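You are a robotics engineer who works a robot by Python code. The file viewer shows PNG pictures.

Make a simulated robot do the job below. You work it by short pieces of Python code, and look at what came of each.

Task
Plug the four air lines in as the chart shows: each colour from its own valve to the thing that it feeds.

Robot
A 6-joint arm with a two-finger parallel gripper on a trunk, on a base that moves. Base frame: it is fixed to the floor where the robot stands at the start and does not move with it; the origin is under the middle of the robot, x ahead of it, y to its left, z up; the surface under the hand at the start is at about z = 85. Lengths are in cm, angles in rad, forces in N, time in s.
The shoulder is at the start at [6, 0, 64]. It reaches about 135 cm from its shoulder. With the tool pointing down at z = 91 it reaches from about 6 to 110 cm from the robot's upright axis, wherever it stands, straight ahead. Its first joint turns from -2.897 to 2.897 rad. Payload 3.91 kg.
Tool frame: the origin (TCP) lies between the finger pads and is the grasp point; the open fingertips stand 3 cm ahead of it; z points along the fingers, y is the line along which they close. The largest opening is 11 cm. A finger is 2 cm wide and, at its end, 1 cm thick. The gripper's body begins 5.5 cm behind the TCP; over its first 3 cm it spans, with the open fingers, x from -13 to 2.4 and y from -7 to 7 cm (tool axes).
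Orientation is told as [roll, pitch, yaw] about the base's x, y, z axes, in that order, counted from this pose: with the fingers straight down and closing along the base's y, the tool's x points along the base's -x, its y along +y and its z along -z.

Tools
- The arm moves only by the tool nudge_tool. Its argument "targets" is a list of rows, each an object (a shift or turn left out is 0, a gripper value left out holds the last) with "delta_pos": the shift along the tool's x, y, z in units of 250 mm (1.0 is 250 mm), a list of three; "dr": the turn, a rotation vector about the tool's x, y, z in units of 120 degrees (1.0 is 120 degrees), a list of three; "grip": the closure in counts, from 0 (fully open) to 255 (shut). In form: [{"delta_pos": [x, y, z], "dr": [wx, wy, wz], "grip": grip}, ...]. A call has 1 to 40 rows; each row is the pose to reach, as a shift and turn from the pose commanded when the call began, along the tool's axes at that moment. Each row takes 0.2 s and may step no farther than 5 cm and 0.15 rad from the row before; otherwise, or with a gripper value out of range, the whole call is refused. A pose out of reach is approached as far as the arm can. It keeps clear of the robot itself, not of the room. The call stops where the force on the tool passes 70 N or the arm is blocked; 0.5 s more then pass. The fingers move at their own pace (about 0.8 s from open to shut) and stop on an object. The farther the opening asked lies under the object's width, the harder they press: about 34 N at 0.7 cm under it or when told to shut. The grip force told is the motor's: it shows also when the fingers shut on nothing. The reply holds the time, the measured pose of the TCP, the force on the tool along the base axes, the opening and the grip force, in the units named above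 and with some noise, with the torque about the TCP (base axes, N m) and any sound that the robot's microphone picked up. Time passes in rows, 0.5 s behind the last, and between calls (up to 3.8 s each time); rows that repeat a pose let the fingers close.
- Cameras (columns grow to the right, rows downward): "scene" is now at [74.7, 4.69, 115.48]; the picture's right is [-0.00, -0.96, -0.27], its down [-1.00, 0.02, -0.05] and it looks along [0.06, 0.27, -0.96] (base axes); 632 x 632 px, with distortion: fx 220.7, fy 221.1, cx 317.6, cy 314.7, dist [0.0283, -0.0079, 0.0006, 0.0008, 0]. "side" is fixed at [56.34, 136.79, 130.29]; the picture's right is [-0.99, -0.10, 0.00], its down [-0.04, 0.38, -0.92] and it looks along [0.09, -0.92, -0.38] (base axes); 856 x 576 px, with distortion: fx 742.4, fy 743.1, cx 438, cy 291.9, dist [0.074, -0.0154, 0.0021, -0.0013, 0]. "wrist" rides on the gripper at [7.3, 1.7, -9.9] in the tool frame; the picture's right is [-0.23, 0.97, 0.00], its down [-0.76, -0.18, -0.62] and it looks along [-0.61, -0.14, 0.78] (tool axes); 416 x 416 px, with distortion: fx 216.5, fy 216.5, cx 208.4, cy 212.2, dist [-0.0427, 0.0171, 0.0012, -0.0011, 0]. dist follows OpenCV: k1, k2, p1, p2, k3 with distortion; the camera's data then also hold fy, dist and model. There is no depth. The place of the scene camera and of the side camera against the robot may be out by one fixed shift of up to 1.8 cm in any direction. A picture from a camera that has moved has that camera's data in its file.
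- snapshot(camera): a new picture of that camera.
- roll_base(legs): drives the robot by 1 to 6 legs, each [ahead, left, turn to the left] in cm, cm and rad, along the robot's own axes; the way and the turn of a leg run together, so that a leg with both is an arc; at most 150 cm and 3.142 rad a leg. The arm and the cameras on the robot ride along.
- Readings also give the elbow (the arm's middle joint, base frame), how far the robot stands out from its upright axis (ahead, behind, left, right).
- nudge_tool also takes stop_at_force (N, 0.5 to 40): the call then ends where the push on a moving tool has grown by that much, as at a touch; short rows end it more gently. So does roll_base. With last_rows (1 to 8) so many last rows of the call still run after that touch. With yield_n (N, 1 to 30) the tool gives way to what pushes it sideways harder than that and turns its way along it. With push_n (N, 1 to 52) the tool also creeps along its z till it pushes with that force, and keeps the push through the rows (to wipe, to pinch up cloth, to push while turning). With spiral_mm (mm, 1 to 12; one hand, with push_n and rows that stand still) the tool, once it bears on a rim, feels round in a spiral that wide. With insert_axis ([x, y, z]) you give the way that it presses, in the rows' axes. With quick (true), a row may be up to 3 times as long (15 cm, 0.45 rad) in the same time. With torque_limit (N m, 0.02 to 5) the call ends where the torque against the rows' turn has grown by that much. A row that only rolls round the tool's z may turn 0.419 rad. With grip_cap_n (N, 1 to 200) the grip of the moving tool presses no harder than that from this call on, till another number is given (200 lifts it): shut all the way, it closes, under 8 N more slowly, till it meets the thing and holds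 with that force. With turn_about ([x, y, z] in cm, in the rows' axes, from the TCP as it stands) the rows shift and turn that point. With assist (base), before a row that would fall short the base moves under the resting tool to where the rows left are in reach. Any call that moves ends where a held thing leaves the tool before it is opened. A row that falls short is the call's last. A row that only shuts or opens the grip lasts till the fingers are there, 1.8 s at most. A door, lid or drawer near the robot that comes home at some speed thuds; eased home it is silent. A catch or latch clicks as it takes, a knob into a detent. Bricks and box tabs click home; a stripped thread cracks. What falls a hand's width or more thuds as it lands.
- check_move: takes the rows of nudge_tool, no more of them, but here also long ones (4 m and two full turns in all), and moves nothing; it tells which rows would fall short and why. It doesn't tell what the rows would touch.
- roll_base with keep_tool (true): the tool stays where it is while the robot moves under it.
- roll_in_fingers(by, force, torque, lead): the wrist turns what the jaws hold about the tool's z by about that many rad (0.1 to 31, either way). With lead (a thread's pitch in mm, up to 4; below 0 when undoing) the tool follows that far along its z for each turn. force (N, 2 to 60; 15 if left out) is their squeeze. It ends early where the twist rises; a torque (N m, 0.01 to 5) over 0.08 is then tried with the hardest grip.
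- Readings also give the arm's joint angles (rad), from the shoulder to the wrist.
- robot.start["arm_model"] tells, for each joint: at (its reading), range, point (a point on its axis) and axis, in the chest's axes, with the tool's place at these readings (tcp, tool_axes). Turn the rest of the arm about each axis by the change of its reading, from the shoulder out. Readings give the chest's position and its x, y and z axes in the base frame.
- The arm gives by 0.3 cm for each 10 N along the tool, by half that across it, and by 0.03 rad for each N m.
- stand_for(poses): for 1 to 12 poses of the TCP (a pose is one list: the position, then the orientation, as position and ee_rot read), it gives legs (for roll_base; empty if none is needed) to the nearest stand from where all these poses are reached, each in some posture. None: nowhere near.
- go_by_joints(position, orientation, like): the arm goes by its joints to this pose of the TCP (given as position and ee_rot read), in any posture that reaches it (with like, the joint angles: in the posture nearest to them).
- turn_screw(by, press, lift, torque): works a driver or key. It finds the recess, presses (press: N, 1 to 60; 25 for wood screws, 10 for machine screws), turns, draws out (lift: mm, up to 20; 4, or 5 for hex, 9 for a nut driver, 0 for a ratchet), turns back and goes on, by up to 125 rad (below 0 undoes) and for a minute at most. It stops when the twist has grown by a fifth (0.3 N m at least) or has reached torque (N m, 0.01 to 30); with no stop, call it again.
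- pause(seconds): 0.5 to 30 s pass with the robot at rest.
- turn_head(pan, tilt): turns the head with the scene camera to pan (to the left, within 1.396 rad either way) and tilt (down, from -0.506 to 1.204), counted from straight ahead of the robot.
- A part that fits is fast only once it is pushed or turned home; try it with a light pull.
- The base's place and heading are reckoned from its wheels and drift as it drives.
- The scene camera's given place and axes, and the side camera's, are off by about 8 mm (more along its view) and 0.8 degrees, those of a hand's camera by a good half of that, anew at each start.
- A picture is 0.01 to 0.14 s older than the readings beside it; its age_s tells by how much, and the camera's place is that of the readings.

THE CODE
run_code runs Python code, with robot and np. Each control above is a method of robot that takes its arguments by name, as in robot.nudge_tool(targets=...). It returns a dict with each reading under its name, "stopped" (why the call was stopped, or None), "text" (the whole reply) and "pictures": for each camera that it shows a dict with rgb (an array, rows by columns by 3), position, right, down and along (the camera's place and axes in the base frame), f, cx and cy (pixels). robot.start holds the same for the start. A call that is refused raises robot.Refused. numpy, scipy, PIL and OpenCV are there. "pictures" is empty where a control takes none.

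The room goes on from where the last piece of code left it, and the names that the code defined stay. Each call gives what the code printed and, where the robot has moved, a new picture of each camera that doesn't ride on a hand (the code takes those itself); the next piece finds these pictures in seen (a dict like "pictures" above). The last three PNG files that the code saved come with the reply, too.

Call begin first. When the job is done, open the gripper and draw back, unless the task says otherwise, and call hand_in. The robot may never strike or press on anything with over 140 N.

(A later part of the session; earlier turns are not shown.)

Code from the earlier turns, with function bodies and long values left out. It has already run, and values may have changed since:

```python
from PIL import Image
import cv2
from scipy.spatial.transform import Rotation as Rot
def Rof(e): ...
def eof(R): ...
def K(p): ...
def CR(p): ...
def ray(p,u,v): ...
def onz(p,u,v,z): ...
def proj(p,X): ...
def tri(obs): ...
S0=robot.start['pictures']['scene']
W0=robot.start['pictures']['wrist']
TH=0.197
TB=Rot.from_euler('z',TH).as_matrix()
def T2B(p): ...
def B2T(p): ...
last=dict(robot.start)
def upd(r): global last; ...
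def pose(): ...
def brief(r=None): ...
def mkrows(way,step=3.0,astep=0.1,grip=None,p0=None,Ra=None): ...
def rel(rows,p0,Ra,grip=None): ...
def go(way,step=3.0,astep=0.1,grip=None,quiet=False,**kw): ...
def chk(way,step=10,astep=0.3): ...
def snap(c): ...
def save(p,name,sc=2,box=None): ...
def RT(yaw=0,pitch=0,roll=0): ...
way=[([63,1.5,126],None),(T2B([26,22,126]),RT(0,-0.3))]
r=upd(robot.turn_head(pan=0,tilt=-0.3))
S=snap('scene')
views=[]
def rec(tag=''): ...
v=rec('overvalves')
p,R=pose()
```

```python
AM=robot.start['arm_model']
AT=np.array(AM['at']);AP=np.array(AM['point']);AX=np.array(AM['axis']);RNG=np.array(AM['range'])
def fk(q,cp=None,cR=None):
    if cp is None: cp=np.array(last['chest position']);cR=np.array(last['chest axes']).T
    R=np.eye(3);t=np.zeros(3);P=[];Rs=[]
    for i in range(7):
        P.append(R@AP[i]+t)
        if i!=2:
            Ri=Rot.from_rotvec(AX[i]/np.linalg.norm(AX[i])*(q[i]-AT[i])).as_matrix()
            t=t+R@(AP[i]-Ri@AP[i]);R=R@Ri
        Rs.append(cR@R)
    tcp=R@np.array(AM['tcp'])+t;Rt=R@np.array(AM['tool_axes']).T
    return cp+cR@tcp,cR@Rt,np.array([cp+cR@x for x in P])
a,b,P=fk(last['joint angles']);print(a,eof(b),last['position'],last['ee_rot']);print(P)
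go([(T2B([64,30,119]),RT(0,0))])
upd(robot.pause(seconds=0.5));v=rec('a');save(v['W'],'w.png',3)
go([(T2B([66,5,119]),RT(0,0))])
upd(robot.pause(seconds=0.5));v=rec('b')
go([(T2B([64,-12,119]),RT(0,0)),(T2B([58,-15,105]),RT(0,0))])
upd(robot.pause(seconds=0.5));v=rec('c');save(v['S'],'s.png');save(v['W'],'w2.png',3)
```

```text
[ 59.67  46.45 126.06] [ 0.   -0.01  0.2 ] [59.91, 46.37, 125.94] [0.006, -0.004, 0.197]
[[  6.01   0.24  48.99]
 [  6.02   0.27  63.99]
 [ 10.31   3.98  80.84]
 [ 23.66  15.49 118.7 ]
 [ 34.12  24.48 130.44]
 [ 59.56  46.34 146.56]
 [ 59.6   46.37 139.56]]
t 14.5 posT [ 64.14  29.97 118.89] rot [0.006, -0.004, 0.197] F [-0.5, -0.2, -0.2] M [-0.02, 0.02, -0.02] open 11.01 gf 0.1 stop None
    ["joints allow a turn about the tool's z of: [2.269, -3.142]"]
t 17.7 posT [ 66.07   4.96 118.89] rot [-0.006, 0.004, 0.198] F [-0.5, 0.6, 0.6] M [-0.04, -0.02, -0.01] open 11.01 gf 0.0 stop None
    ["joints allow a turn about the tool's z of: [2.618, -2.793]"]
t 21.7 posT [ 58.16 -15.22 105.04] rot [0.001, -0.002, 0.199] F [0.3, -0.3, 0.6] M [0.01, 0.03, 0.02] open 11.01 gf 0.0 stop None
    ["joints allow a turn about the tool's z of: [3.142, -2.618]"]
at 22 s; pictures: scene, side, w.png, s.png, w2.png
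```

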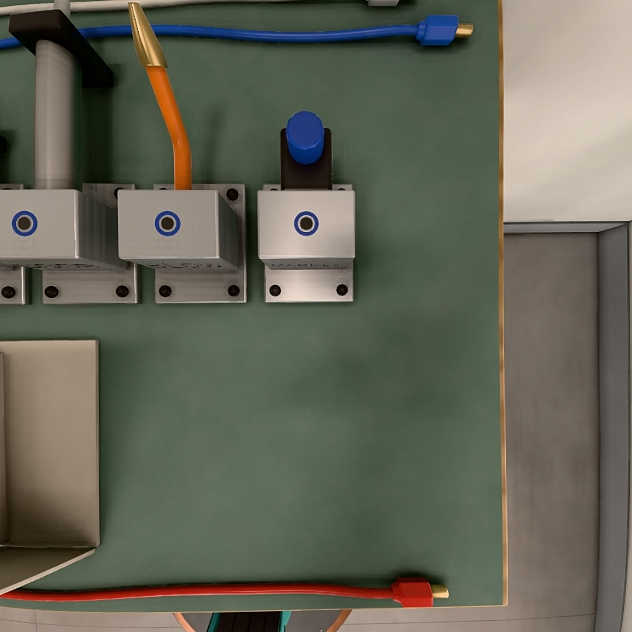

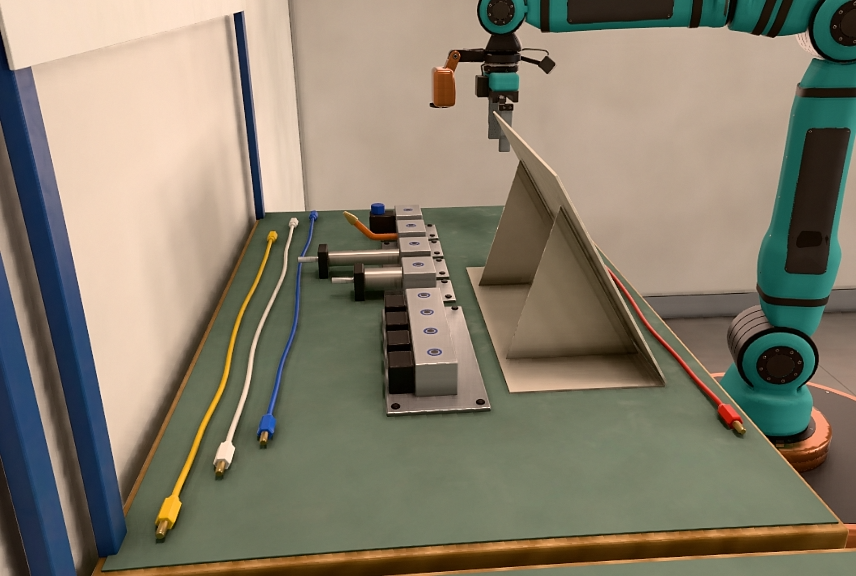

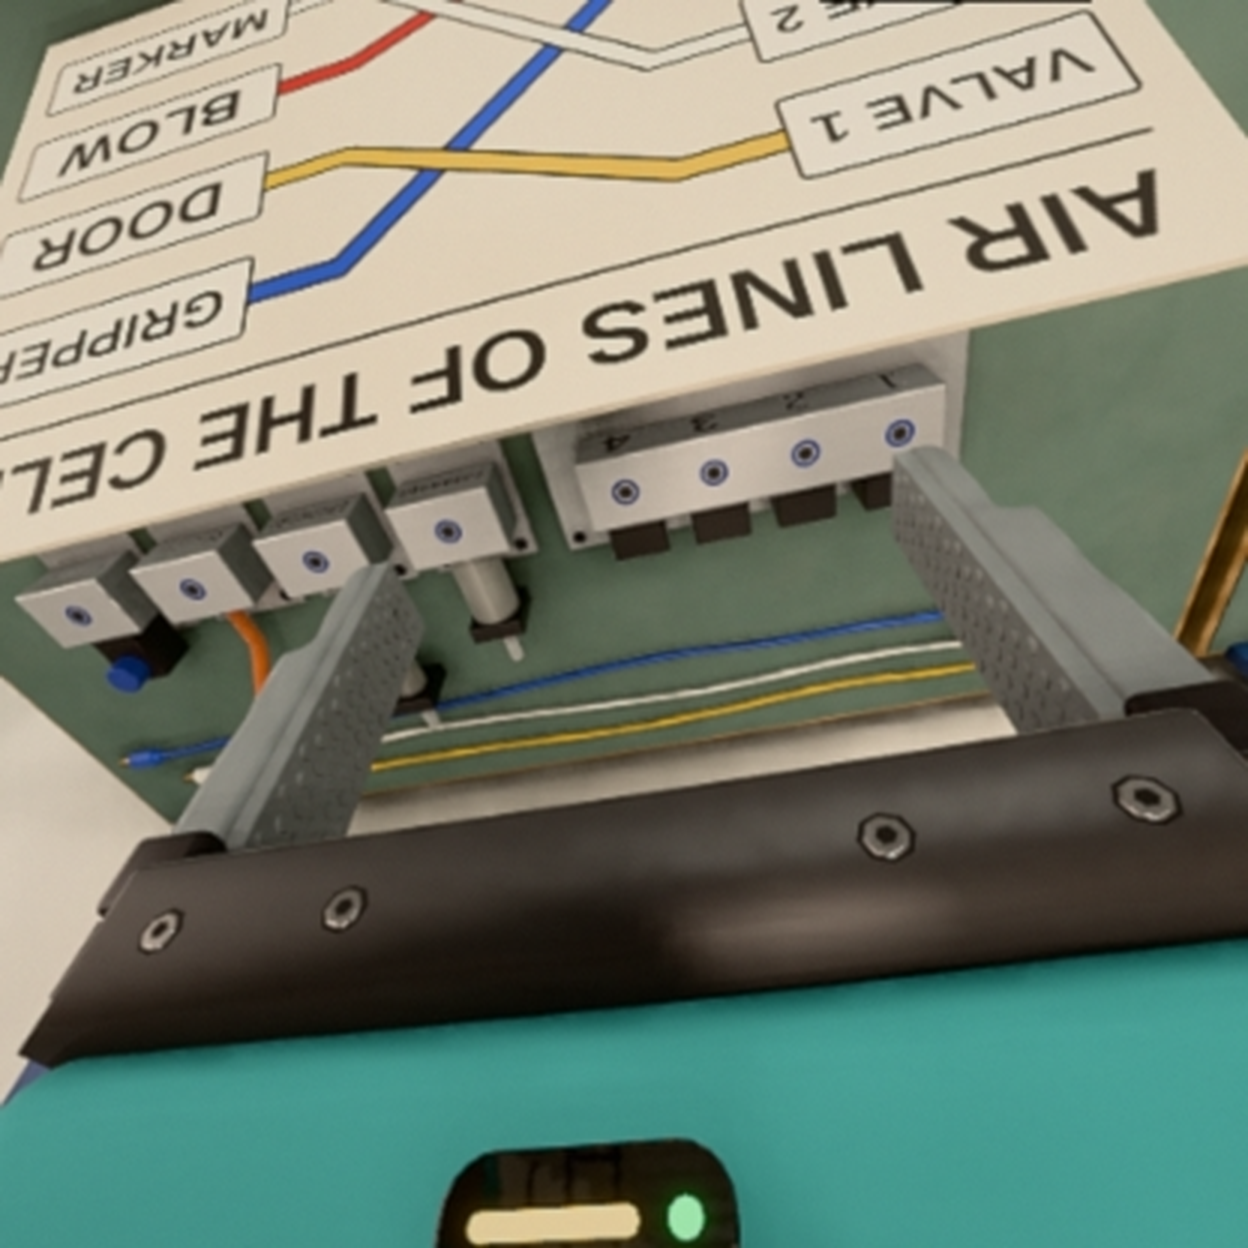

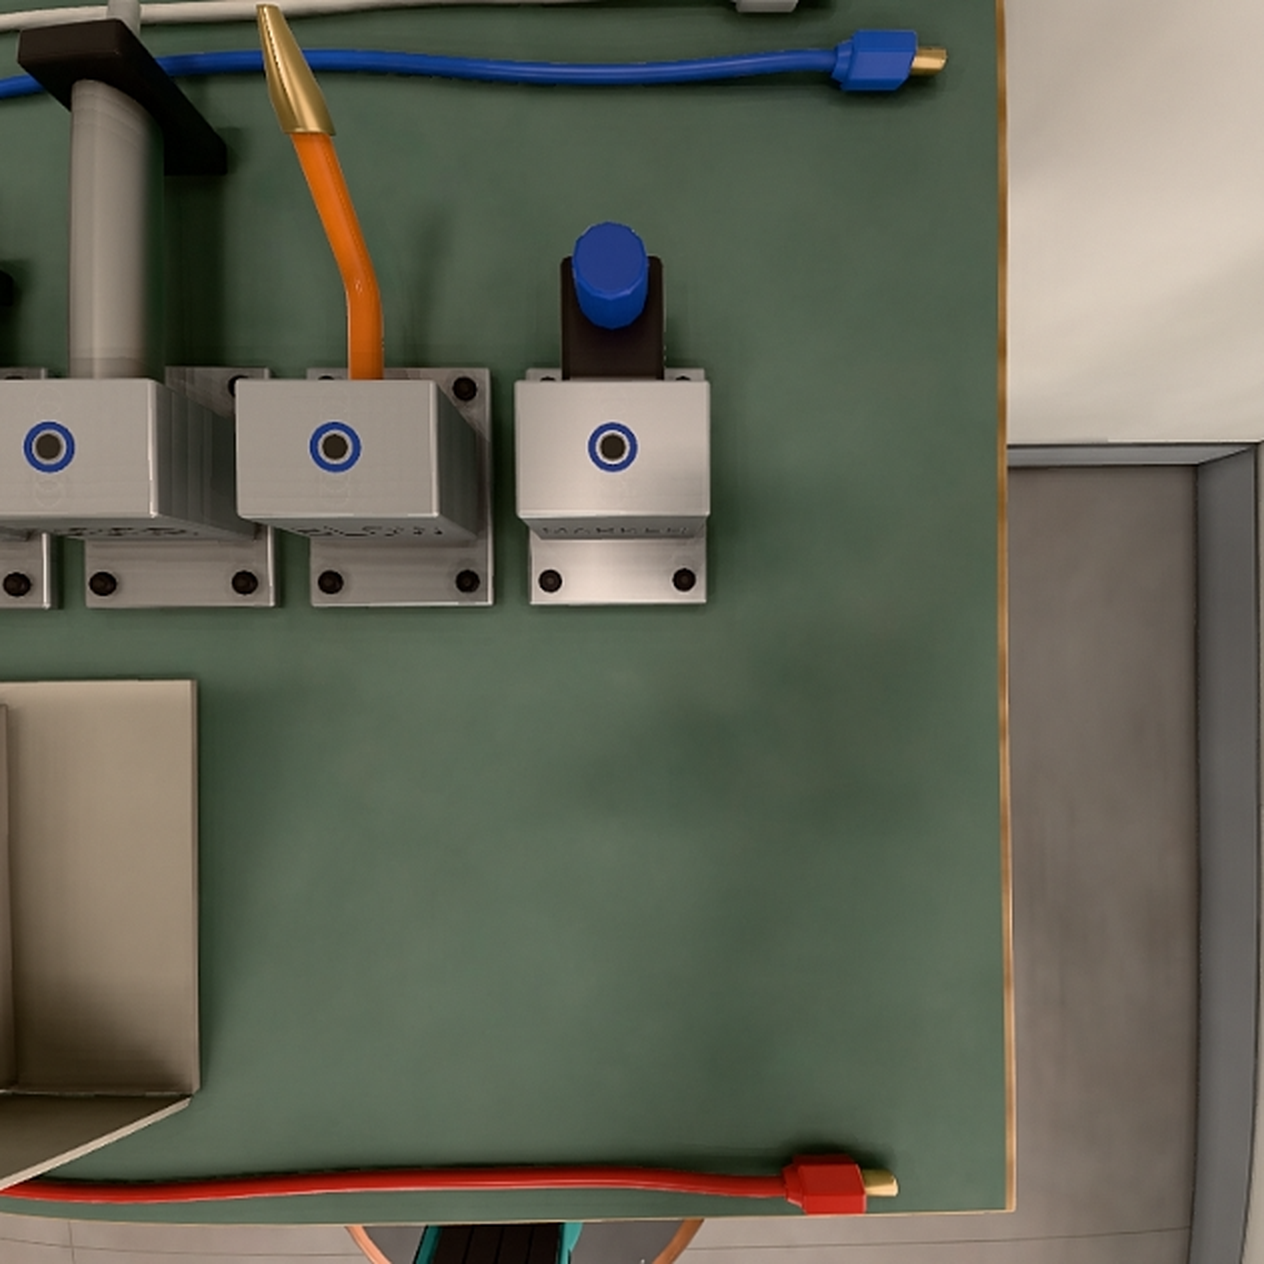

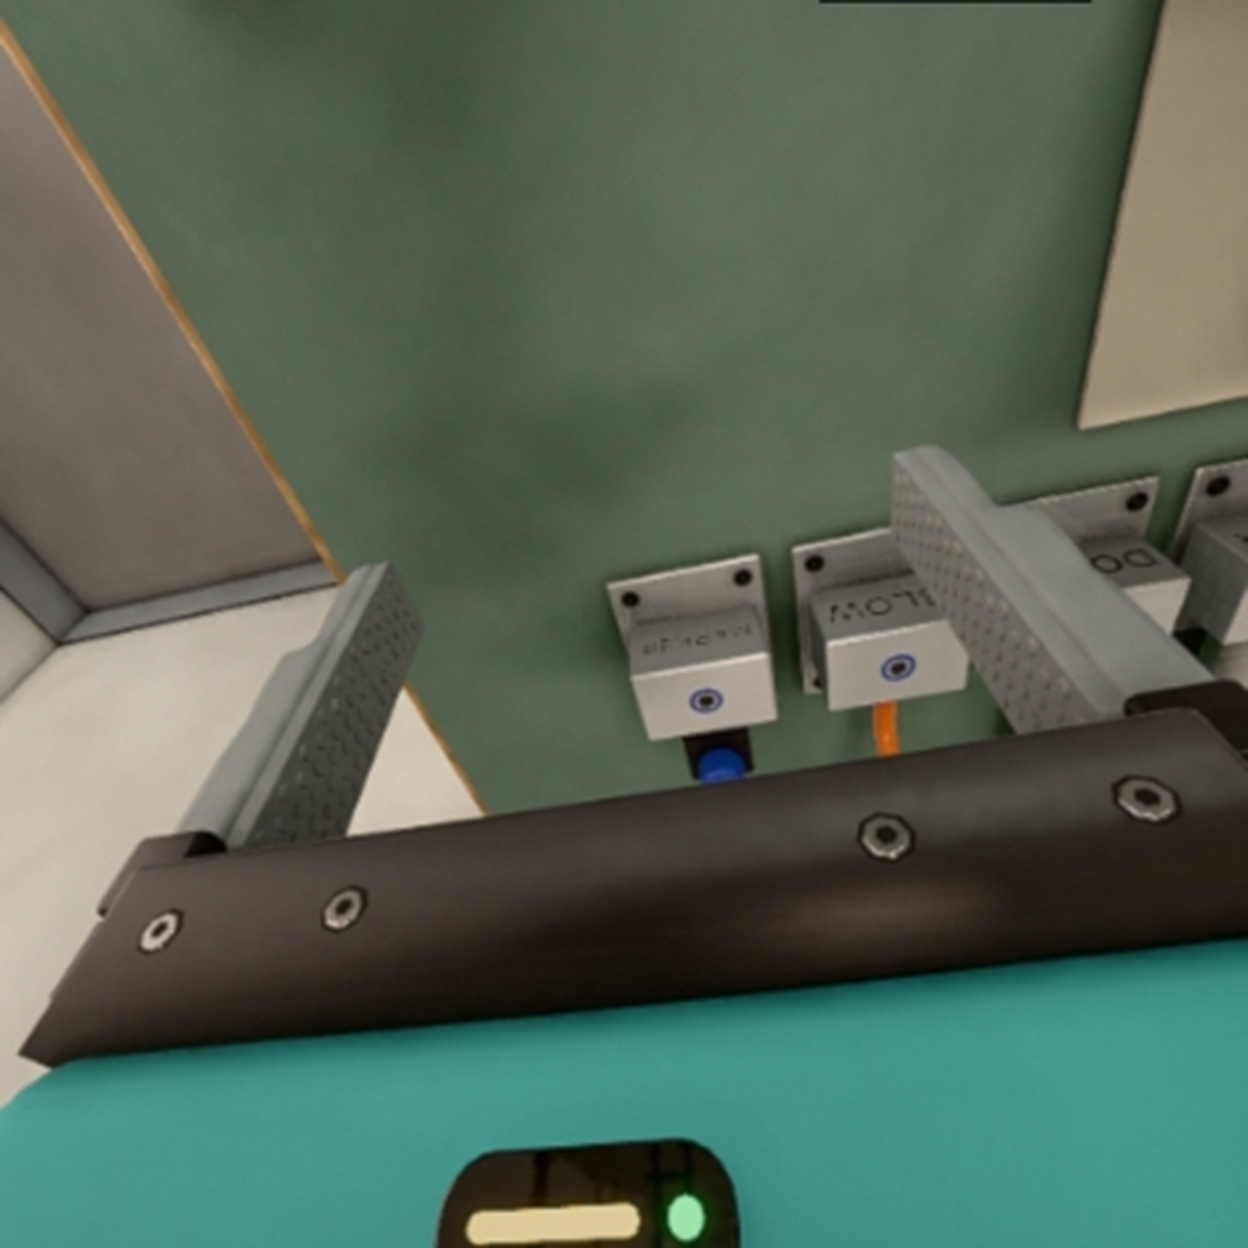

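```python
def look(tag,pT,R,**kw):
    go([(T2B(pT),R)],quiet=True,**kw); upd(robot.pause(seconds=0.5)); brief(); return rec(tag)
v=look('d',[75,-15,106],RT(0,0))
v=look('e',[75,-20,106],RT(1.4,0))
v=look('f',[82,-14,106],RT(2.5,0))
v=look('g',[75,-8,108],RT(0,0))
v=look('h',[78,-6,108],RT(-1.4,0))
v=look('i',[60,-20,106],RT(0,-0.4))
v=look('j',[33,-23,104],RT(0,0))
v=look('k',[33,-23,96],RT(0,0))
save(v['S'],'s.png',2)
```

```text
t 24.5 posT [ 74.73 -14.69 105.98] rot [0.002, -0.001, 0.196] F [0.3, -0.6, 0.3] M [-0.01, -0.02, 0.0] open 11.01 gf 0.1 stop None
    ['mean force: [0.09, 0.04, -0.03]']
t 28.5 posT [ 74.94 -20.09 106.05] rot [-0.002, 0.0, 1.594] F [-0.3, 0.0, 0.4] M [0.02, 0.01, 0.02] open 11.01 gf 0.0 stop None
    ['mean force: [-0.14, -0.03, -0.22]']
t 31.8 posT [ 82.01 -14.   106.02] rot [0.004, -0.003, 2.697] F [0.7, 0.6, 0.1] M [-0.02, -0.02, 0.02] open 11.01 gf 0.0 stop None
    ['mean force: [0.15, -0.08, -0.1]']
t 37.9 posT [ 75.13  -7.93 108.17] rot [0.002, -0.001, 0.203] F [-0.1, 0.5, 0.8] M [0.01, 0.01, 0.01] open 11.01 gf 0.0 stop None
    ['mean force: [-0.38, -0.25, -0.04]']
t 42.4 posT [ 77.93  -6.01 107.79] rot [-0.002, -0.004, -1.207] F [-0.8, 0.0, 0.5] M [0.01, 0.02, 0.02] open 11.01 gf 0.0 stop None
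    ['mean force: [-0.11, -0.07, 0.1]']
t 47.0 posT [ 59.97 -20.1  106.04] rot [0.002, -0.398, 0.191] F [-0.1, -0.6, -1.0] M [-0.01, 0.03, 0.0] open 11.01 gf 0.1 stop None
    ['mean force: [0.09, 0.13, -0.23]']
t 50.1 posT [ 32.99 -23.26 103.95] rot [0.0, -0.003, 0.202] F [-0.5, 0.3, 0.2] M [-0.01, 0.0, 0.01] open 11.01 gf 0.1 stop None
    ['mean force: [0.05, -0.01, -0.01]']
t 51.7 posT [ 32.95 -23.01  95.79] rot [0.0, -0.003, 0.202] F [-0.6, -0.1, 0.7] M [0.01, 0.02, 0.02] open 11.01 gf 0.1 stop None
    ['mean force: [0.02, -0.04, -0.07]']
at 52 s; pictures: scene, side, s.png
```

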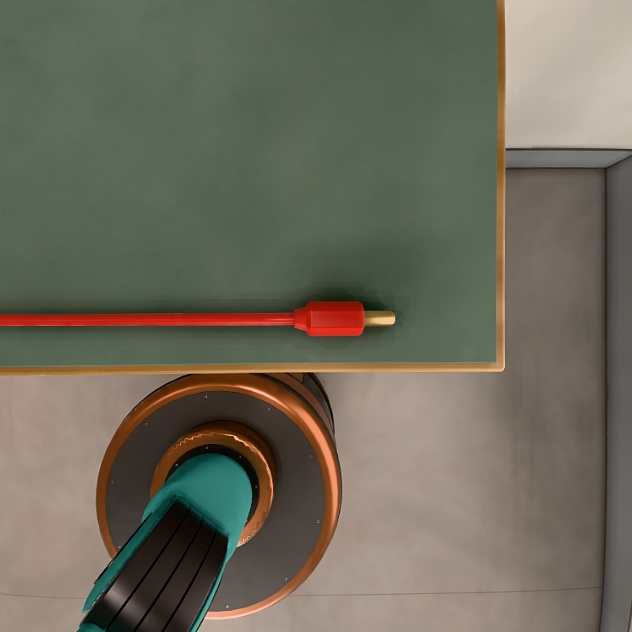

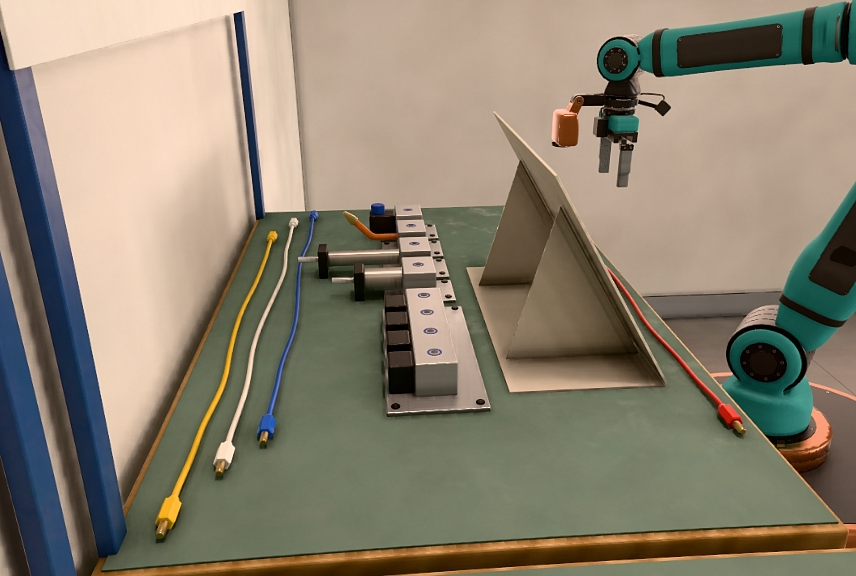

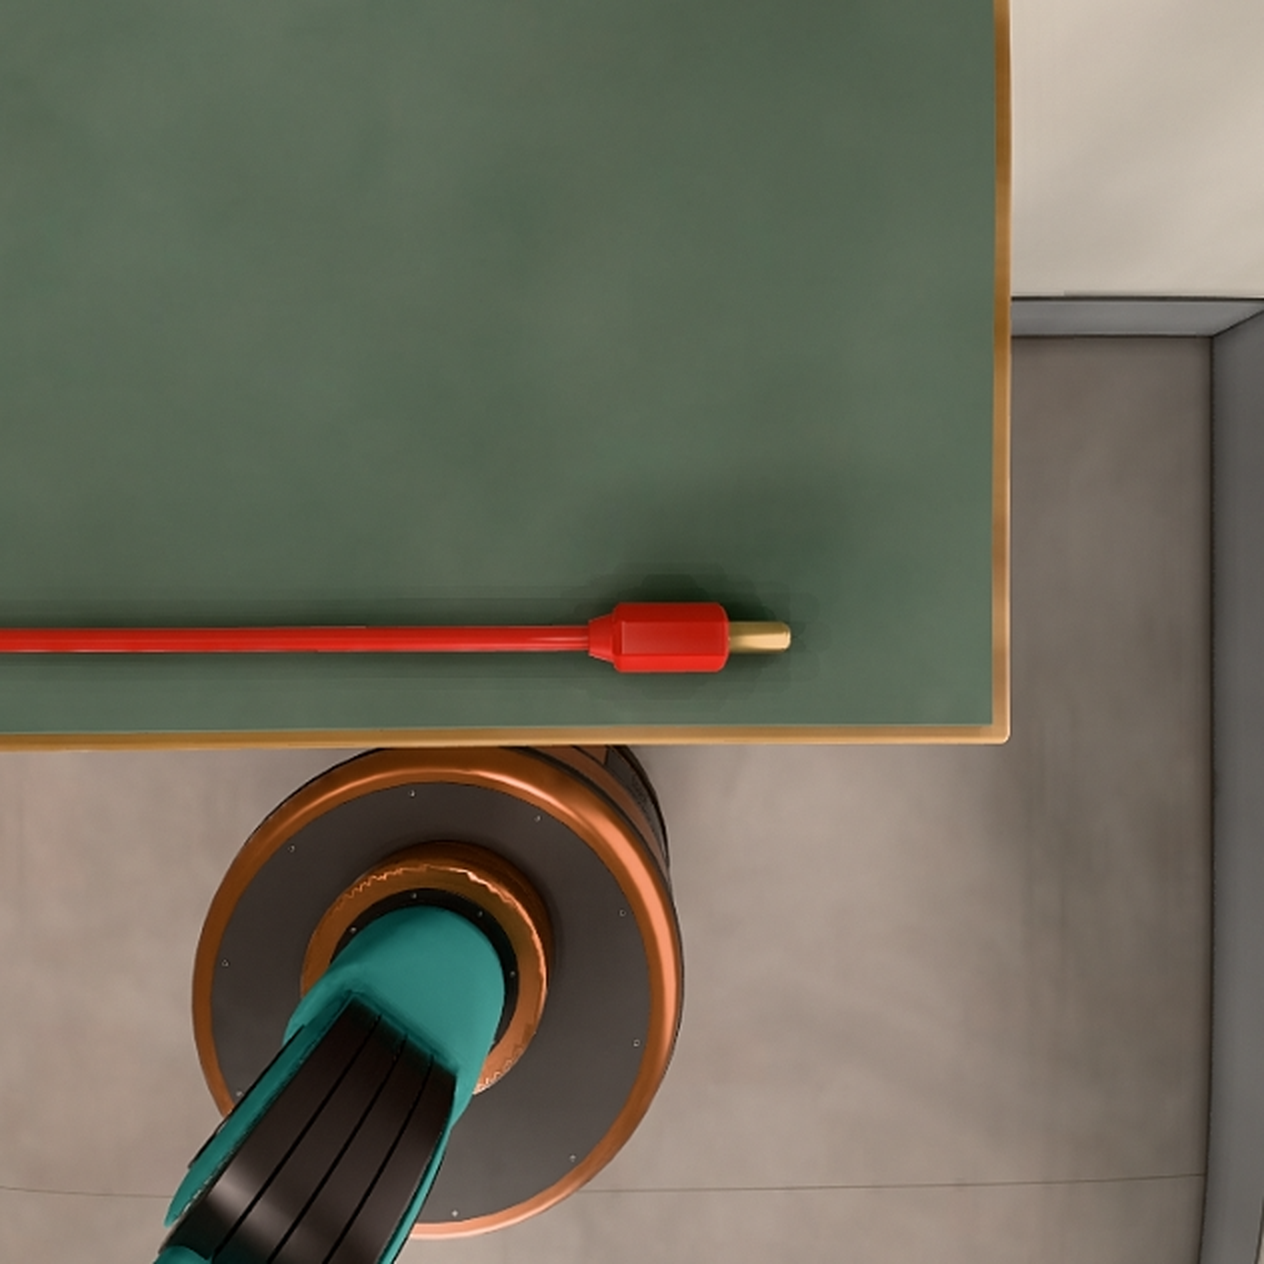

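```python
from scipy.optimize import least_squares
from scipy import ndimage as ndi
names=['MARKER','BLOW','DOOR','GRIPPER','V4','V3','V2','V1']
P0=np.array([T2B([75.3,u,90.6]) for u in (-14.1,-4.4,5.5,15.4,27.8,33.7,39.5,45.4)])
def ringfit(p,X,srch=1.6,rin=0.62,rout=0.82):
    # blue ring centre through a rectified patch
    n=121;h=2.6
    g=np.linspace(-h,h,n);gx,gy=np.meshgrid(g,g)
    Q=np.stack([X[0]+gx,X[1]+gy,np.full_like(gx,X[2])],-1).reshape(-1,3)
    c=(Q-p['position'])@CR(p)
    if (c[:,2]<=0.3*np.linalg.norm(c,axis=1)).any(): return None
    uv=proj(p,Q).reshape(n,n,2).astype(np.float32)
    H,W=p['rgb'].shape[:2]
    u0=uv[n//2,n//2]
    if not(8<u0[0]<W-8 and 8<u0[1]<H-8): return None
    im=cv2.remap(p['rgb'].astype(np.float32),uv[...,0],uv[...,1],cv2.INTER_CUBIC)
    b=(im[...,2]-im[...,0])/(im.sum(-1)/3+40)
    rr=np.hypot(gx,gy);m=n//2;k=int(1.15/(2*h/(n-1)))
    T=np.exp(-((rr-(rin+rout)/2)/0.17)**2)[m-k:m+k+1,m-k:m+k+1].astype(np.float32)
    s=cv2.matchTemplate(b.astype(np.float32),T,cv2.TM_CCOEFF_NORMED)
    gg=g[k:n-k];mask=np.hypot(*np.meshgrid(gg,gg))<srch;s2=np.where(mask,s,-1)
    i,j=np.unravel_index(s2.argmax(),s.shape)
    if min(i,j)==0 or max(i,j)==s.shape[0]-1: return None
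    def sub(a,b_,c_): return 0.5*(a-c_)/(a-2*b_+c_) if a-2*b_+c_<0 else 0
    d=g[1]-g[0]
    x=gg[j]+d*sub(s[i,j-1],s[i,j],s[i,j+1]);y=gg[i]+d*sub(s[i-1,j],s[i,j],s[i+1,j])
    Y=np.array([X[0]+x,X[1]+y,X[2]])
    return proj(p,Y)[0],s[i,j],Y
v0={'tag':'start','S':S0,'W':W0,'pos':np.array(robot.start['position']),'rot':np.array(robot.start['ee_rot']),'head':robot.start['head pan, tilt']}
obs=[]
for vi,v in enumerate(views):
    for c in 'SW':
        out=[]
        for k in range(8):
            r=ringfit(v[c],P0[k])
            if r is not None and r[1]>0.6: obs.append((vi,c,k,r[0]));out.append((names[k],round(float(r[1]),2),np.round(B2T(r[2])[:2],1).tolist()))
        print(v['tag'],c,out)
```

```text
chart S [('MARKER', 0.7, [75.8, -13.1])]
chart W []
overvalves S [('DOOR', 0.93, [76.4, 6.6]), ('GRIPPER', 0.88, [76.3, 16.3]), ('V4', 0.96, [76.1, 28.3]), ('V3', 0.86, [76.1, 34.0]), ('V2', 0.93, [76.0, 39.7]), ('V1', 0.91, [76.0, 45.4])]
overvalves W [('MARKER', 0.63, [75.2, -14.3]), ('BLOW', 0.62, [75.2, -4.4]), ('DOOR', 0.7, [75.1, 5.5]), ('GRIPPER', 0.77, [75.1, 15.4]), ('V4', 0.81, [75.0, 27.6]), ('V3', 0.79, [75.0, 33.3]), ('V2', 0.8, [75.0, 39.1]), ('V1', 0.83, [75.0, 44.8])]
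a S [('BLOW', 0.86, [76.3, -3.0]), ('DOOR', 0.94, [76.2, 6.5]), ('GRIPPER', 0.94, [76.1, 16.2]), ('V4', 0.85, [76.0, 28.2]), ('V3', 0.91, [75.9, 33.9]), ('V2', 0.91, [75.9, 39.6]), ('V1', 0.92, [75.8, 45.3])]
a W [('MARKER', 0.6, [75.4, -14.1]), ('BLOW', 0.67, [75.4, -4.2]), ('DOOR', 0.72, [75.4, 5.6]), ('GRIPPER', 0.77, [75.3, 15.5]), ('V4', 0.79, [75.2, 27.6]), ('V3', 0.81, [75.2, 33.3]), ('V2', 0.85, [75.2, 39.1]), ('V1', 0.85, [75.1, 44.8])]
b S [('MARKER', 0.93, [76.2, -13.7]), ('BLOW', 0.94, [76.1, -4.0]), ('DOOR', 0.9, [76.0, 5.8]), ('GRIPPER', 0.94, [75.9, 15.7]), ('V4', 0.96, [75.7, 27.9]), ('V3', 0.95, [75.7, 33.7]), ('V2', 0.93, [75.6, 39.5])]
b W [('MARKER', 0.79, [75.2, -14.6]), ('BLOW', 0.84, [75.1, -4.7]), ('DOOR', 0.82, [75.1, 5.2]), ('GRIPPER', 0.86, [75.1, 15.1]), ('V4', 0.87, [75.0, 27.2]), ('V3', 0.89, [75.0, 32.9])]
c S [('MARKER', 0.96, [75.6, -14.3]), ('BLOW', 0.96, [75.5, -4.6]), ('DOOR', 0.96, [75.5, 5.3])]
c W [('MARKER', 0.85, [74.8, -14.7]), ('BLOW', 0.87, [74.8, -4.9])]
d S [('MARKER', 0.96, [76.2, -14.4]), ('BLOW', 0.97, [76.0, -4.7]), ('DOOR', 0.98, [75.9, 5.1])]
d W [('MARKER', 0.91, [75.2, -14.8]), ('BLOW', 0.96, [75.2, -4.9]), ('DOOR', 0.95, [75.1, 4.9])]
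e S [('MARKER', 0.96, [75.8, -14.5]), ('BLOW', 0.95, [75.8, -4.9]), ('DOOR', 0.97, [75.7, 4.9])]
e W [('MARKER', 0.95, [75.1, -15.3]), ('BLOW', 0.88, [75.0, -5.5]), ('DOOR', 0.6, [75.0, 4.3])]
f S [('MARKER', 0.97, [76.0, -14.6]), ('BLOW', 0.95, [75.9, -4.9]), ('DOOR', 0.98, [75.8, 4.6]), ('GRIPPER', 0.98, [75.7, 14.2])]
f W [('MARKER', 0.95, [75.6, -15.5]), ('BLOW', 0.9, [75.5, -5.7]), ('DOOR', 0.79, [75.5, 4.1])]
g S [('MARKER', 0.97, [76.3, -14.2]), ('BLOW', 0.95, [76.1, -4.5]), ('DOOR', 0.98, [76.0, 5.2]), ('GRIPPER', 0.98, [75.8, 15.1])]
g W [('MARKER', 0.93, [75.1, -14.8]), ('BLOW', 0.94, [75.1, -4.9]), ('DOOR', 0.95, [75.1, 5.0])]
h S [('MARKER', 0.96, [76.3, -14.5]), ('BLOW', 0.97, [76.3, -4.8]), ('DOOR', 0.96, [76.2, 4.8])]
h W [('MARKER', 0.89, [75.8, -14.7]), ('BLOW', 0.87, [75.8, -4.9])]
i S [('MARKER', 0.96, [75.5, -14.5]), ('BLOW', 0.97, [75.4, -4.7]), ('DOOR', 0.96, [75.3, 5.1])]
i W [('MARKER', 0.87, [74.7, -14.9]), ('BLOW', 0.87, [74.6, -5.1]), ('DOOR', 0.84, [74.6, 4.7])]
j S []
j W []
k S []
k W []
at 52 s; pictures: none, as the robot has not moved
```

```python
def corr(p,t,r,sh=np.zeros(3)):
    q=dict(p);C=CR(p);q['position']=np.array(p['position'])+C@t+sh
    C2=C@Rot.from_rotvec(r).as_matrix();q['right'],q['down'],q['along']=C2.T;return q
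def bundle(obs,views,P0,posesig=(0.06,0.002)):
    nv=len(views);npt=len(P0)
    def unpack(x): return x[:3],x[3:6],x[6:9],x[9:12],x[12:15],x[15:15+3*npt].reshape(-1,3),x[15+3*npt:].reshape(nv,6)
    def res(x):
        ts,rs,sh,tw,rw,P,E=unpack(x);out=[]
        cams={}
        for vi,c,k,uv in obs:
            if (vi,c) not in cams:
                p=corr(views[vi][c],ts,rs,sh) if c=='S' else corr(views[vi][c],tw,rw)
                Re=Rot.from_rotvec(E[vi,3:]).as_matrix();o=views[vi]['pos']
                p['position']=o+Re@(p['position']-o)+E[vi,:3]
                for a in('right','down','along'):p[a]=Re@p[a]
                cams[vi,c]=p
            out.append((proj(cams[vi,c],P[k])[0]-uv)/0.3)
        out+= [ts/0.8,rs/0.014,sh/1.0,tw/0.45,rw/0.008,(E[:,:3]/posesig[0]).ravel(),(E[:,3:]/posesig[1]).ravel(),(P-P0).ravel()/5]
        return np.concatenate(out)
    x0=np.concatenate([np.zeros(15),P0.ravel(),np.zeros(6*nv)])
    s=least_squares(res,x0,loss='soft_l1',x_scale='jac')
    cov=np.linalg.inv(s.jac.T@s.jac);sd=np.sqrt(np.diag(cov))
    return unpack(s.x),unpack(sd),s.fun[:2*len(obs)].reshape(-1,2)*0.3
sol,sd,rs=bundle(obs,views,P0)
np.set_printoptions(precision=3)
for n,a,b in zip(['ts','rs','sh','tw','rw'],sol,sd):print(n,a,b)
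print(np.array([B2T(p) for p in sol[5]]),sd[5][0]);print('rms',rs.std(),np.abs(rs).max());print(sol[6])
np.set_printoptions(precision=2)
```

```text
ts [ 0.024 -0.293  0.19 ] [0.039 0.046 0.173]
rs [-0.006  0.013  0.011] [0.002 0.001 0.002]
sh [-0.479 -0.625  0.424] [0.021 0.019 0.118]
tw [-0.252 -0.007  0.014] [0.06  0.139 0.17 ]
rw [-0.006 -0.002  0.006] [0.003 0.002 0.002]
[[ 75.432 -15.086  90.23 ]
 [ 75.445  -5.08   90.228]
 [ 75.46    4.916  90.23 ]
 [ 75.484  14.928  90.25 ]
 [ 75.502  27.21   90.244]
 [ 75.51   33.004  90.238]
 [ 75.517  38.815  90.223]
 [ 75.532  44.648  90.113]] [0.037 0.036 0.194]
rms 0.20273812849657996 0.6869597209112898
[[-0.002 -0.    -0.002  0.     0.    -0.   ]
 [ 0.012 -0.021  0.027  0.    -0.     0.001]
 [-0.011  0.003 -0.051 -0.001  0.001 -0.001]
 [-0.016  0.028 -0.003 -0.     0.     0.   ]
 [-0.008 -0.001  0.005  0.     0.    -0.   ]
 [ 0.    -0.011  0.003  0.     0.    -0.   ]
 [ 0.006 -0.009 -0.029  0.    -0.    -0.   ]
 [-0.004 -0.003 -0.005 -0.     0.    -0.001]
 [ 0.027  0.024  0.056 -0.    -0.001  0.001]
 [-0.014  0.004 -0.012  0.     0.    -0.   ]
 [ 0.012 -0.008  0.013  0.    -0.    -0.   ]
 [ 0.     0.     0.     0.     0.     0.   ]
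 [ 0.     0.     0.     0.     0.     0.   ]]
at 52 s; pictures: none, as the robot has not moved
```

```python
ts,rs_,sh,tw,rw,PORT,_=sol
PORTS=dict(zip(names,PORT))
def cS(p): 
    h=last['robot x, y, heading'][2]
    return corr(p,ts,rs_,sh)
def cW(p): return corr(p,tw,rw)
V={v['tag']:v for v in views}
def mont(ims,name,cols=None):
    cols=cols or len(ims);w=max(i.width for i in ims);h=max(i.height for i in ims)
    rows=(len(ims)+cols-1)//cols
    M=Image.new('RGB',(w*cols,h*rows))
    for k,i in enumerate(ims): M.paste(i,((k%cols)*w,(k//cols)*h))
    M.save(name)
from PIL import ImageDraw
def crop(p,cx,cy,hw,hh=None,sc=6,ticks=10):
    hh=hh or hw;x0,y0=int(cx-hw),int(cy-hh)
    im=Image.fromarray(p['rgb']).crop((x0,y0,x0+2*hw,y0+2*hh)).resize((2*hw*sc,2*hh*sc),Image.BICUBIC)
    d=ImageDraw.Draw(im)
    if ticks:
        for x in range(-(-x0//ticks)*ticks,x0+2*hw,ticks): X=(x-x0+.5)*sc;d.line([X,0,X,8],fill='cyan');d.text((X+2,8),str(x),fill='cyan')
        for y in range(-(-y0//ticks)*ticks,y0+2*hh,ticks): Y=(y-y0+.5)*sc;d.line([0,Y,8,Y],fill='cyan');d.text((10,Y-5),str(y),fill='cyan')
    im.info['o']=(x0,y0,sc)
    return im
c=T2B([43.3,-25,86])
ims=[]
for t in('k','j','c'):
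    p=cS(V[t]['S']);u=proj(p,c)[0];im=crop(p,u[0],u[1],65,30,sc=8);ims.append(im);print(t,im.info['o'])
mont(ims,'m.png',1)
for t,pp in {'overvalves':[(243,1106),(489,756),(937,754)],'a':[], 'chart':[(260,500),(916,497),(370,847),(835,840)]}.items(): pass
o=cS(V['overvalves']['S']);ch=cS(V['chart']['S'])
X,e=tri([(o,243/2-.25,1106/2-.25),(ch,260/2-.25,500/2-.25)]);print('topL',B2T(X),e)
oo,d=ray(ch,916/2-.25,497/2-.25);print('topR',B2T(oo+d*(X[2]-oo[2])/d[2]))
print('botL',B2T(onz(ch,370/2,847/2,85.3)),B2T(onz(ch,835/2,840/2,85.3)))
cc=cS(V['c']['S']);k=cS(V['k']['S'])
print('table corner',[(B2T(a),b) for a,b in [tri([(cc,1005/2-.25,1207/2-.25),(k,992/2-.25,723/2-.25)])]])
print('stand corner',[(B2T(a),b) for a,b in [tri([(cc,197/2-.25,680/2-.25),(o,938/2-.25,754/2-.25)])]])
print('back',B2T(onz(o,300,165,85)),B2T(onz(o,220/2,345/2,85)),'left front',B2T(onz(o,222/2,1037/2,85)),'next',B2T(onz(o,198/2,1039/2,85)),'post',B2T(onz(o,270/2,346/2,85)),B2T(onz(o,240/2,346/2,85)))
for n,(u,v_) in {'yL':(277,380),'wL':(372,418),'bL':(425,459),'yR':(1143,376),'wR':(1235,410)}.items(): print(n,B2T(onz(o,u/2-.25,v_/2-.25,85.9)))
print('floor wall right',B2T(onz(k,1211/2,337/2,0)),B2T(onz(k,1198/2,1170/2,0)))
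```

```text
k (280, 291, 8)
j (264, 288, 8)
c (355, 563, 8)
topL [ 62.44  46.64 111.7 ] [0.02 0.02]
topR [ 62.55   4.54 111.7 ]
botL [47.5  46.87 85.3 ] [47.39  4.49 85.3 ]
table corner [(array([ 41.07, -33.25,  85.13]), array([0.01, 0.01]))]
stand corner [(array([66.61,  4.44, 85.43]), array([0.02, 0.02]))]
back [106.85  35.8   85.  ] [105.34  71.12  85.  ] left front [41.16 71.57 85.  ] next [41.02 73.78 85.  ] post [105.27  66.56  85.  ] [105.26  69.3   85.  ]
yL [101.68  65.33  85.9 ]
wL [98.26 56.85 85.9 ]
bL [94.52 52.1  85.9 ]
yR [101.45 -14.19  85.9 ]
wR [ 98.28 -22.7   85.9 ]
floor wall right [ 106.37 -150.47    0.  ] [ -76.5  -148.25    0.  ]
at 52 s; pictures: m.png
```

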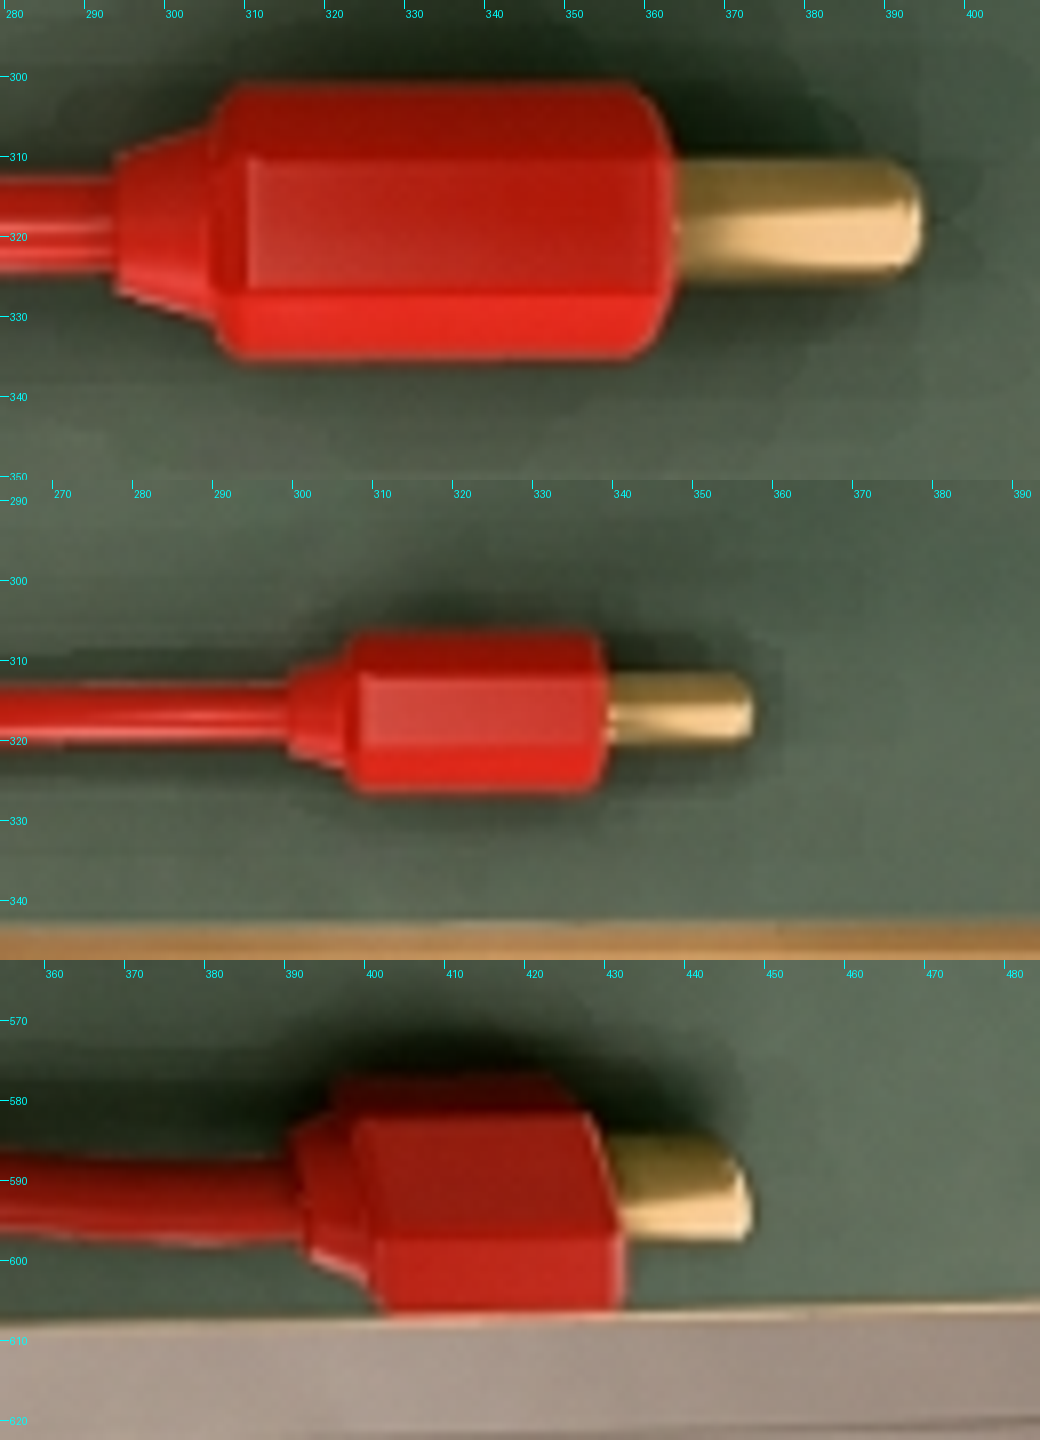

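```python
j=cS(V['j']['S'])
def px(x,y,o,row): return o[0]+x/8-.5,o[1]+(y-480*row)/8-.5
ok,oj,oc=(280,291),(264,288),(355,563)
for n,(a,b,c_) in {'tip':((921,221),(753,710),(745,1190)),'boot':((114,223),(289,712),(297,1200)),'topflat a':((247,158),(360,674),(402-47,1115))}.items():
    X,e=tri([(k,*px(*a,ok,0)),(j,*px(*b,oj,1)),(cc,*px(*c_,oc,2))]);print(n,B2T(X),e)
z=85.95
for n,(x,y) in {'tip':(921,221),'bodyfront':(668,221),'bodyrear':(212,222),'boot':(114,223),'corner1':(440,82),'corner2':(440,361),'stem1':(780,158),'stem2':(780,284),'hose1':(60,175),'hose2':(60,274)}.items(): print(n,B2T(onz(k,*px(x,y,ok,0),z)))
print(B2T(k['position']))
p=cc;u=proj(p,PORTS['MARKER'])[0];crop(p,u[0],u[1],20,sc=20,ticks=5).save('m.png');print(u,np.linalg.norm(p['position']-PORTS['MARKER']),p['position'][2]-PORTS['MARKER'][2])
save(seen['side'],'d.png',4,(530,0,856,200))
```

```text
tip [ 43.48 -27.48  86.02] [0.02 0.02 0.01]
boot [ 43.49 -22.37  86.03] [0.01 0.01 0.01]
topflat a [ 43.91 -23.18  85.6 ] [0.02 0.04 0.02]
tip [ 43.46 -27.51  85.95]
bodyfront [ 43.47 -25.9   85.95]
bodyrear [ 43.48 -22.98  85.95]
boot [ 43.48 -22.36  85.95]
corner1 [ 44.36 -24.44  85.95]
corner2 [ 42.59 -24.43  85.95]
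stem1 [ 43.87 -26.61  85.95]
stem2 [ 43.06 -26.61  85.95]
hose1 [ 43.79 -22.02  85.95]
hose2 [ 43.16 -22.02  85.95]
[ 43.69 -23.43  97.21]
[305.87 223.31] 17.585115692010547 16.263930792189
at 52 s; pictures: m.png, d.png
```

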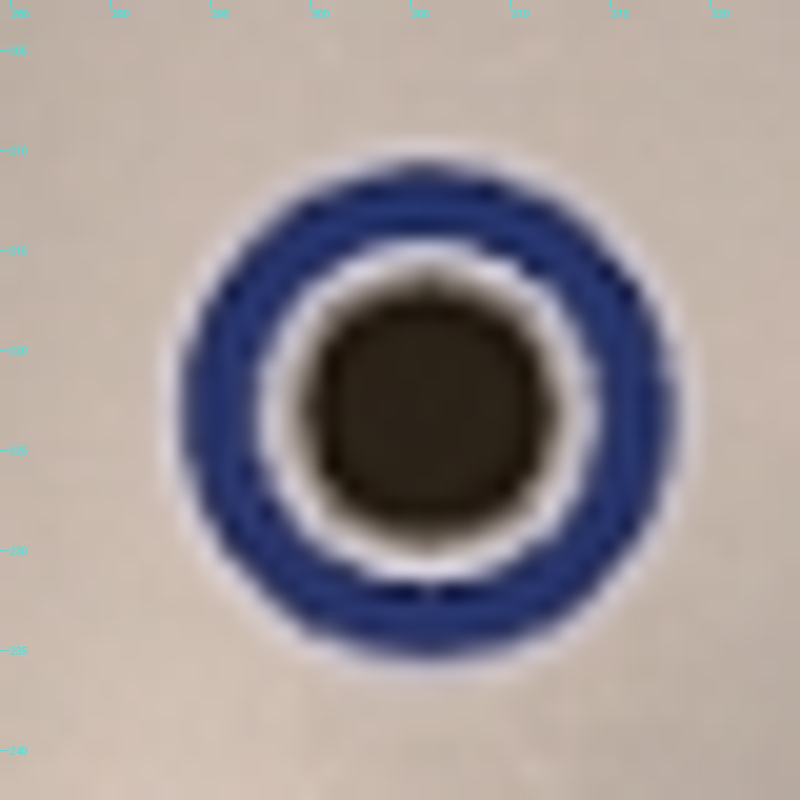

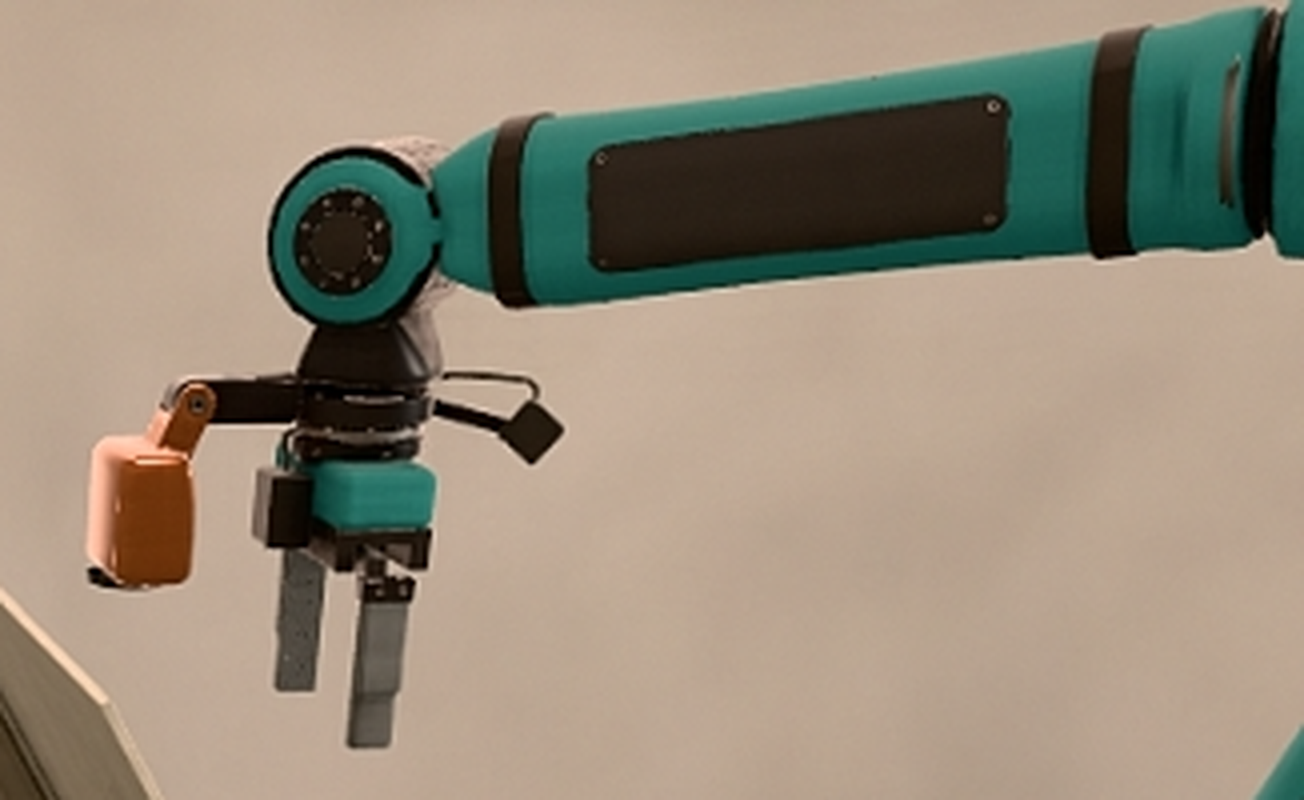

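```python
r=go([(T2B([33,-23,122]),RT(0,0)),(T2B([40,20,124]),RT(0,0)),(T2B([42,60,122]),RT(0,0))])
upd(robot.pause(seconds=0.5));v=rec('left');save(v['S'],'s.png')
r=go([(T2B([55,64,116]),RT(0,0)),(T2B([58,66,108]),RT(-0.1,0))])
ims=[];sides=[]
for pan,tilt in((0,0),(0,0.35)):
    upd(robot.turn_head(pan=pan,tilt=tilt));upd(robot.pause(seconds=0.5));brief();print(last['head pan, tilt'])
    d=snap('side');s=snap('scene');p,R=pose()
    print(R.T@(cS(s)['position']-p))
    u=proj(d,p+np.array([0,0,7]))[0];ims.append(crop(d,u[0],u[1],170,170,sc=3,ticks=50));sides.append((d,p,R))
mont(ims,'m.png');save(s,'s2.png')
```

```text
t 61.3 posT [ 41.97  59.98 122.13] rot [0.001, 0.002, 0.194] F [0.7, -0.7, -0.4] M [0.04, 0.02, 0.02] open 11.01 gf 0.0 stop None
    ["joints allow a turn about the tool's z of: [1.396, -3.491]"]
t 64.0 posT [ 58.25  65.55 108.01] rot [-0.005, 0.002, 0.102] F [0.1, 0.2, -0.3] M [-0.02, -0.01, 0.02] open 11.01 gf 0.0 stop None
    ["joints allow a turn about the tool's z of: [1.92, -4.014]"]
t 65.5 posT [ 58.24  65.56 108.  ] rot [-0.003, 0.0, 0.102] F [-0.1, 0.4, -0.8] M [0.01, -0.04, 0.02] open 11.01 gf 0.0 stop None
    ['mean force: [-0.1, -0.31, 0.14]']
[-0.002, 0.0]
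[-10.72  -0.54  -1.37]
t 67.2 posT [ 58.25  65.56 107.99] rot [-0.003, 0.0, 0.102] F [-0.3, 0.3, -0.4] M [0.03, -0.03, -0.01] open 11.01 gf 0.0 stop None
    ['mean force: [-0.23, -0.32, 0.01]']
[-0.002, 0.351]
[-6.41 -0.54 -1.15]
at 67 s; pictures: scene, side, s.png, s2.png
```

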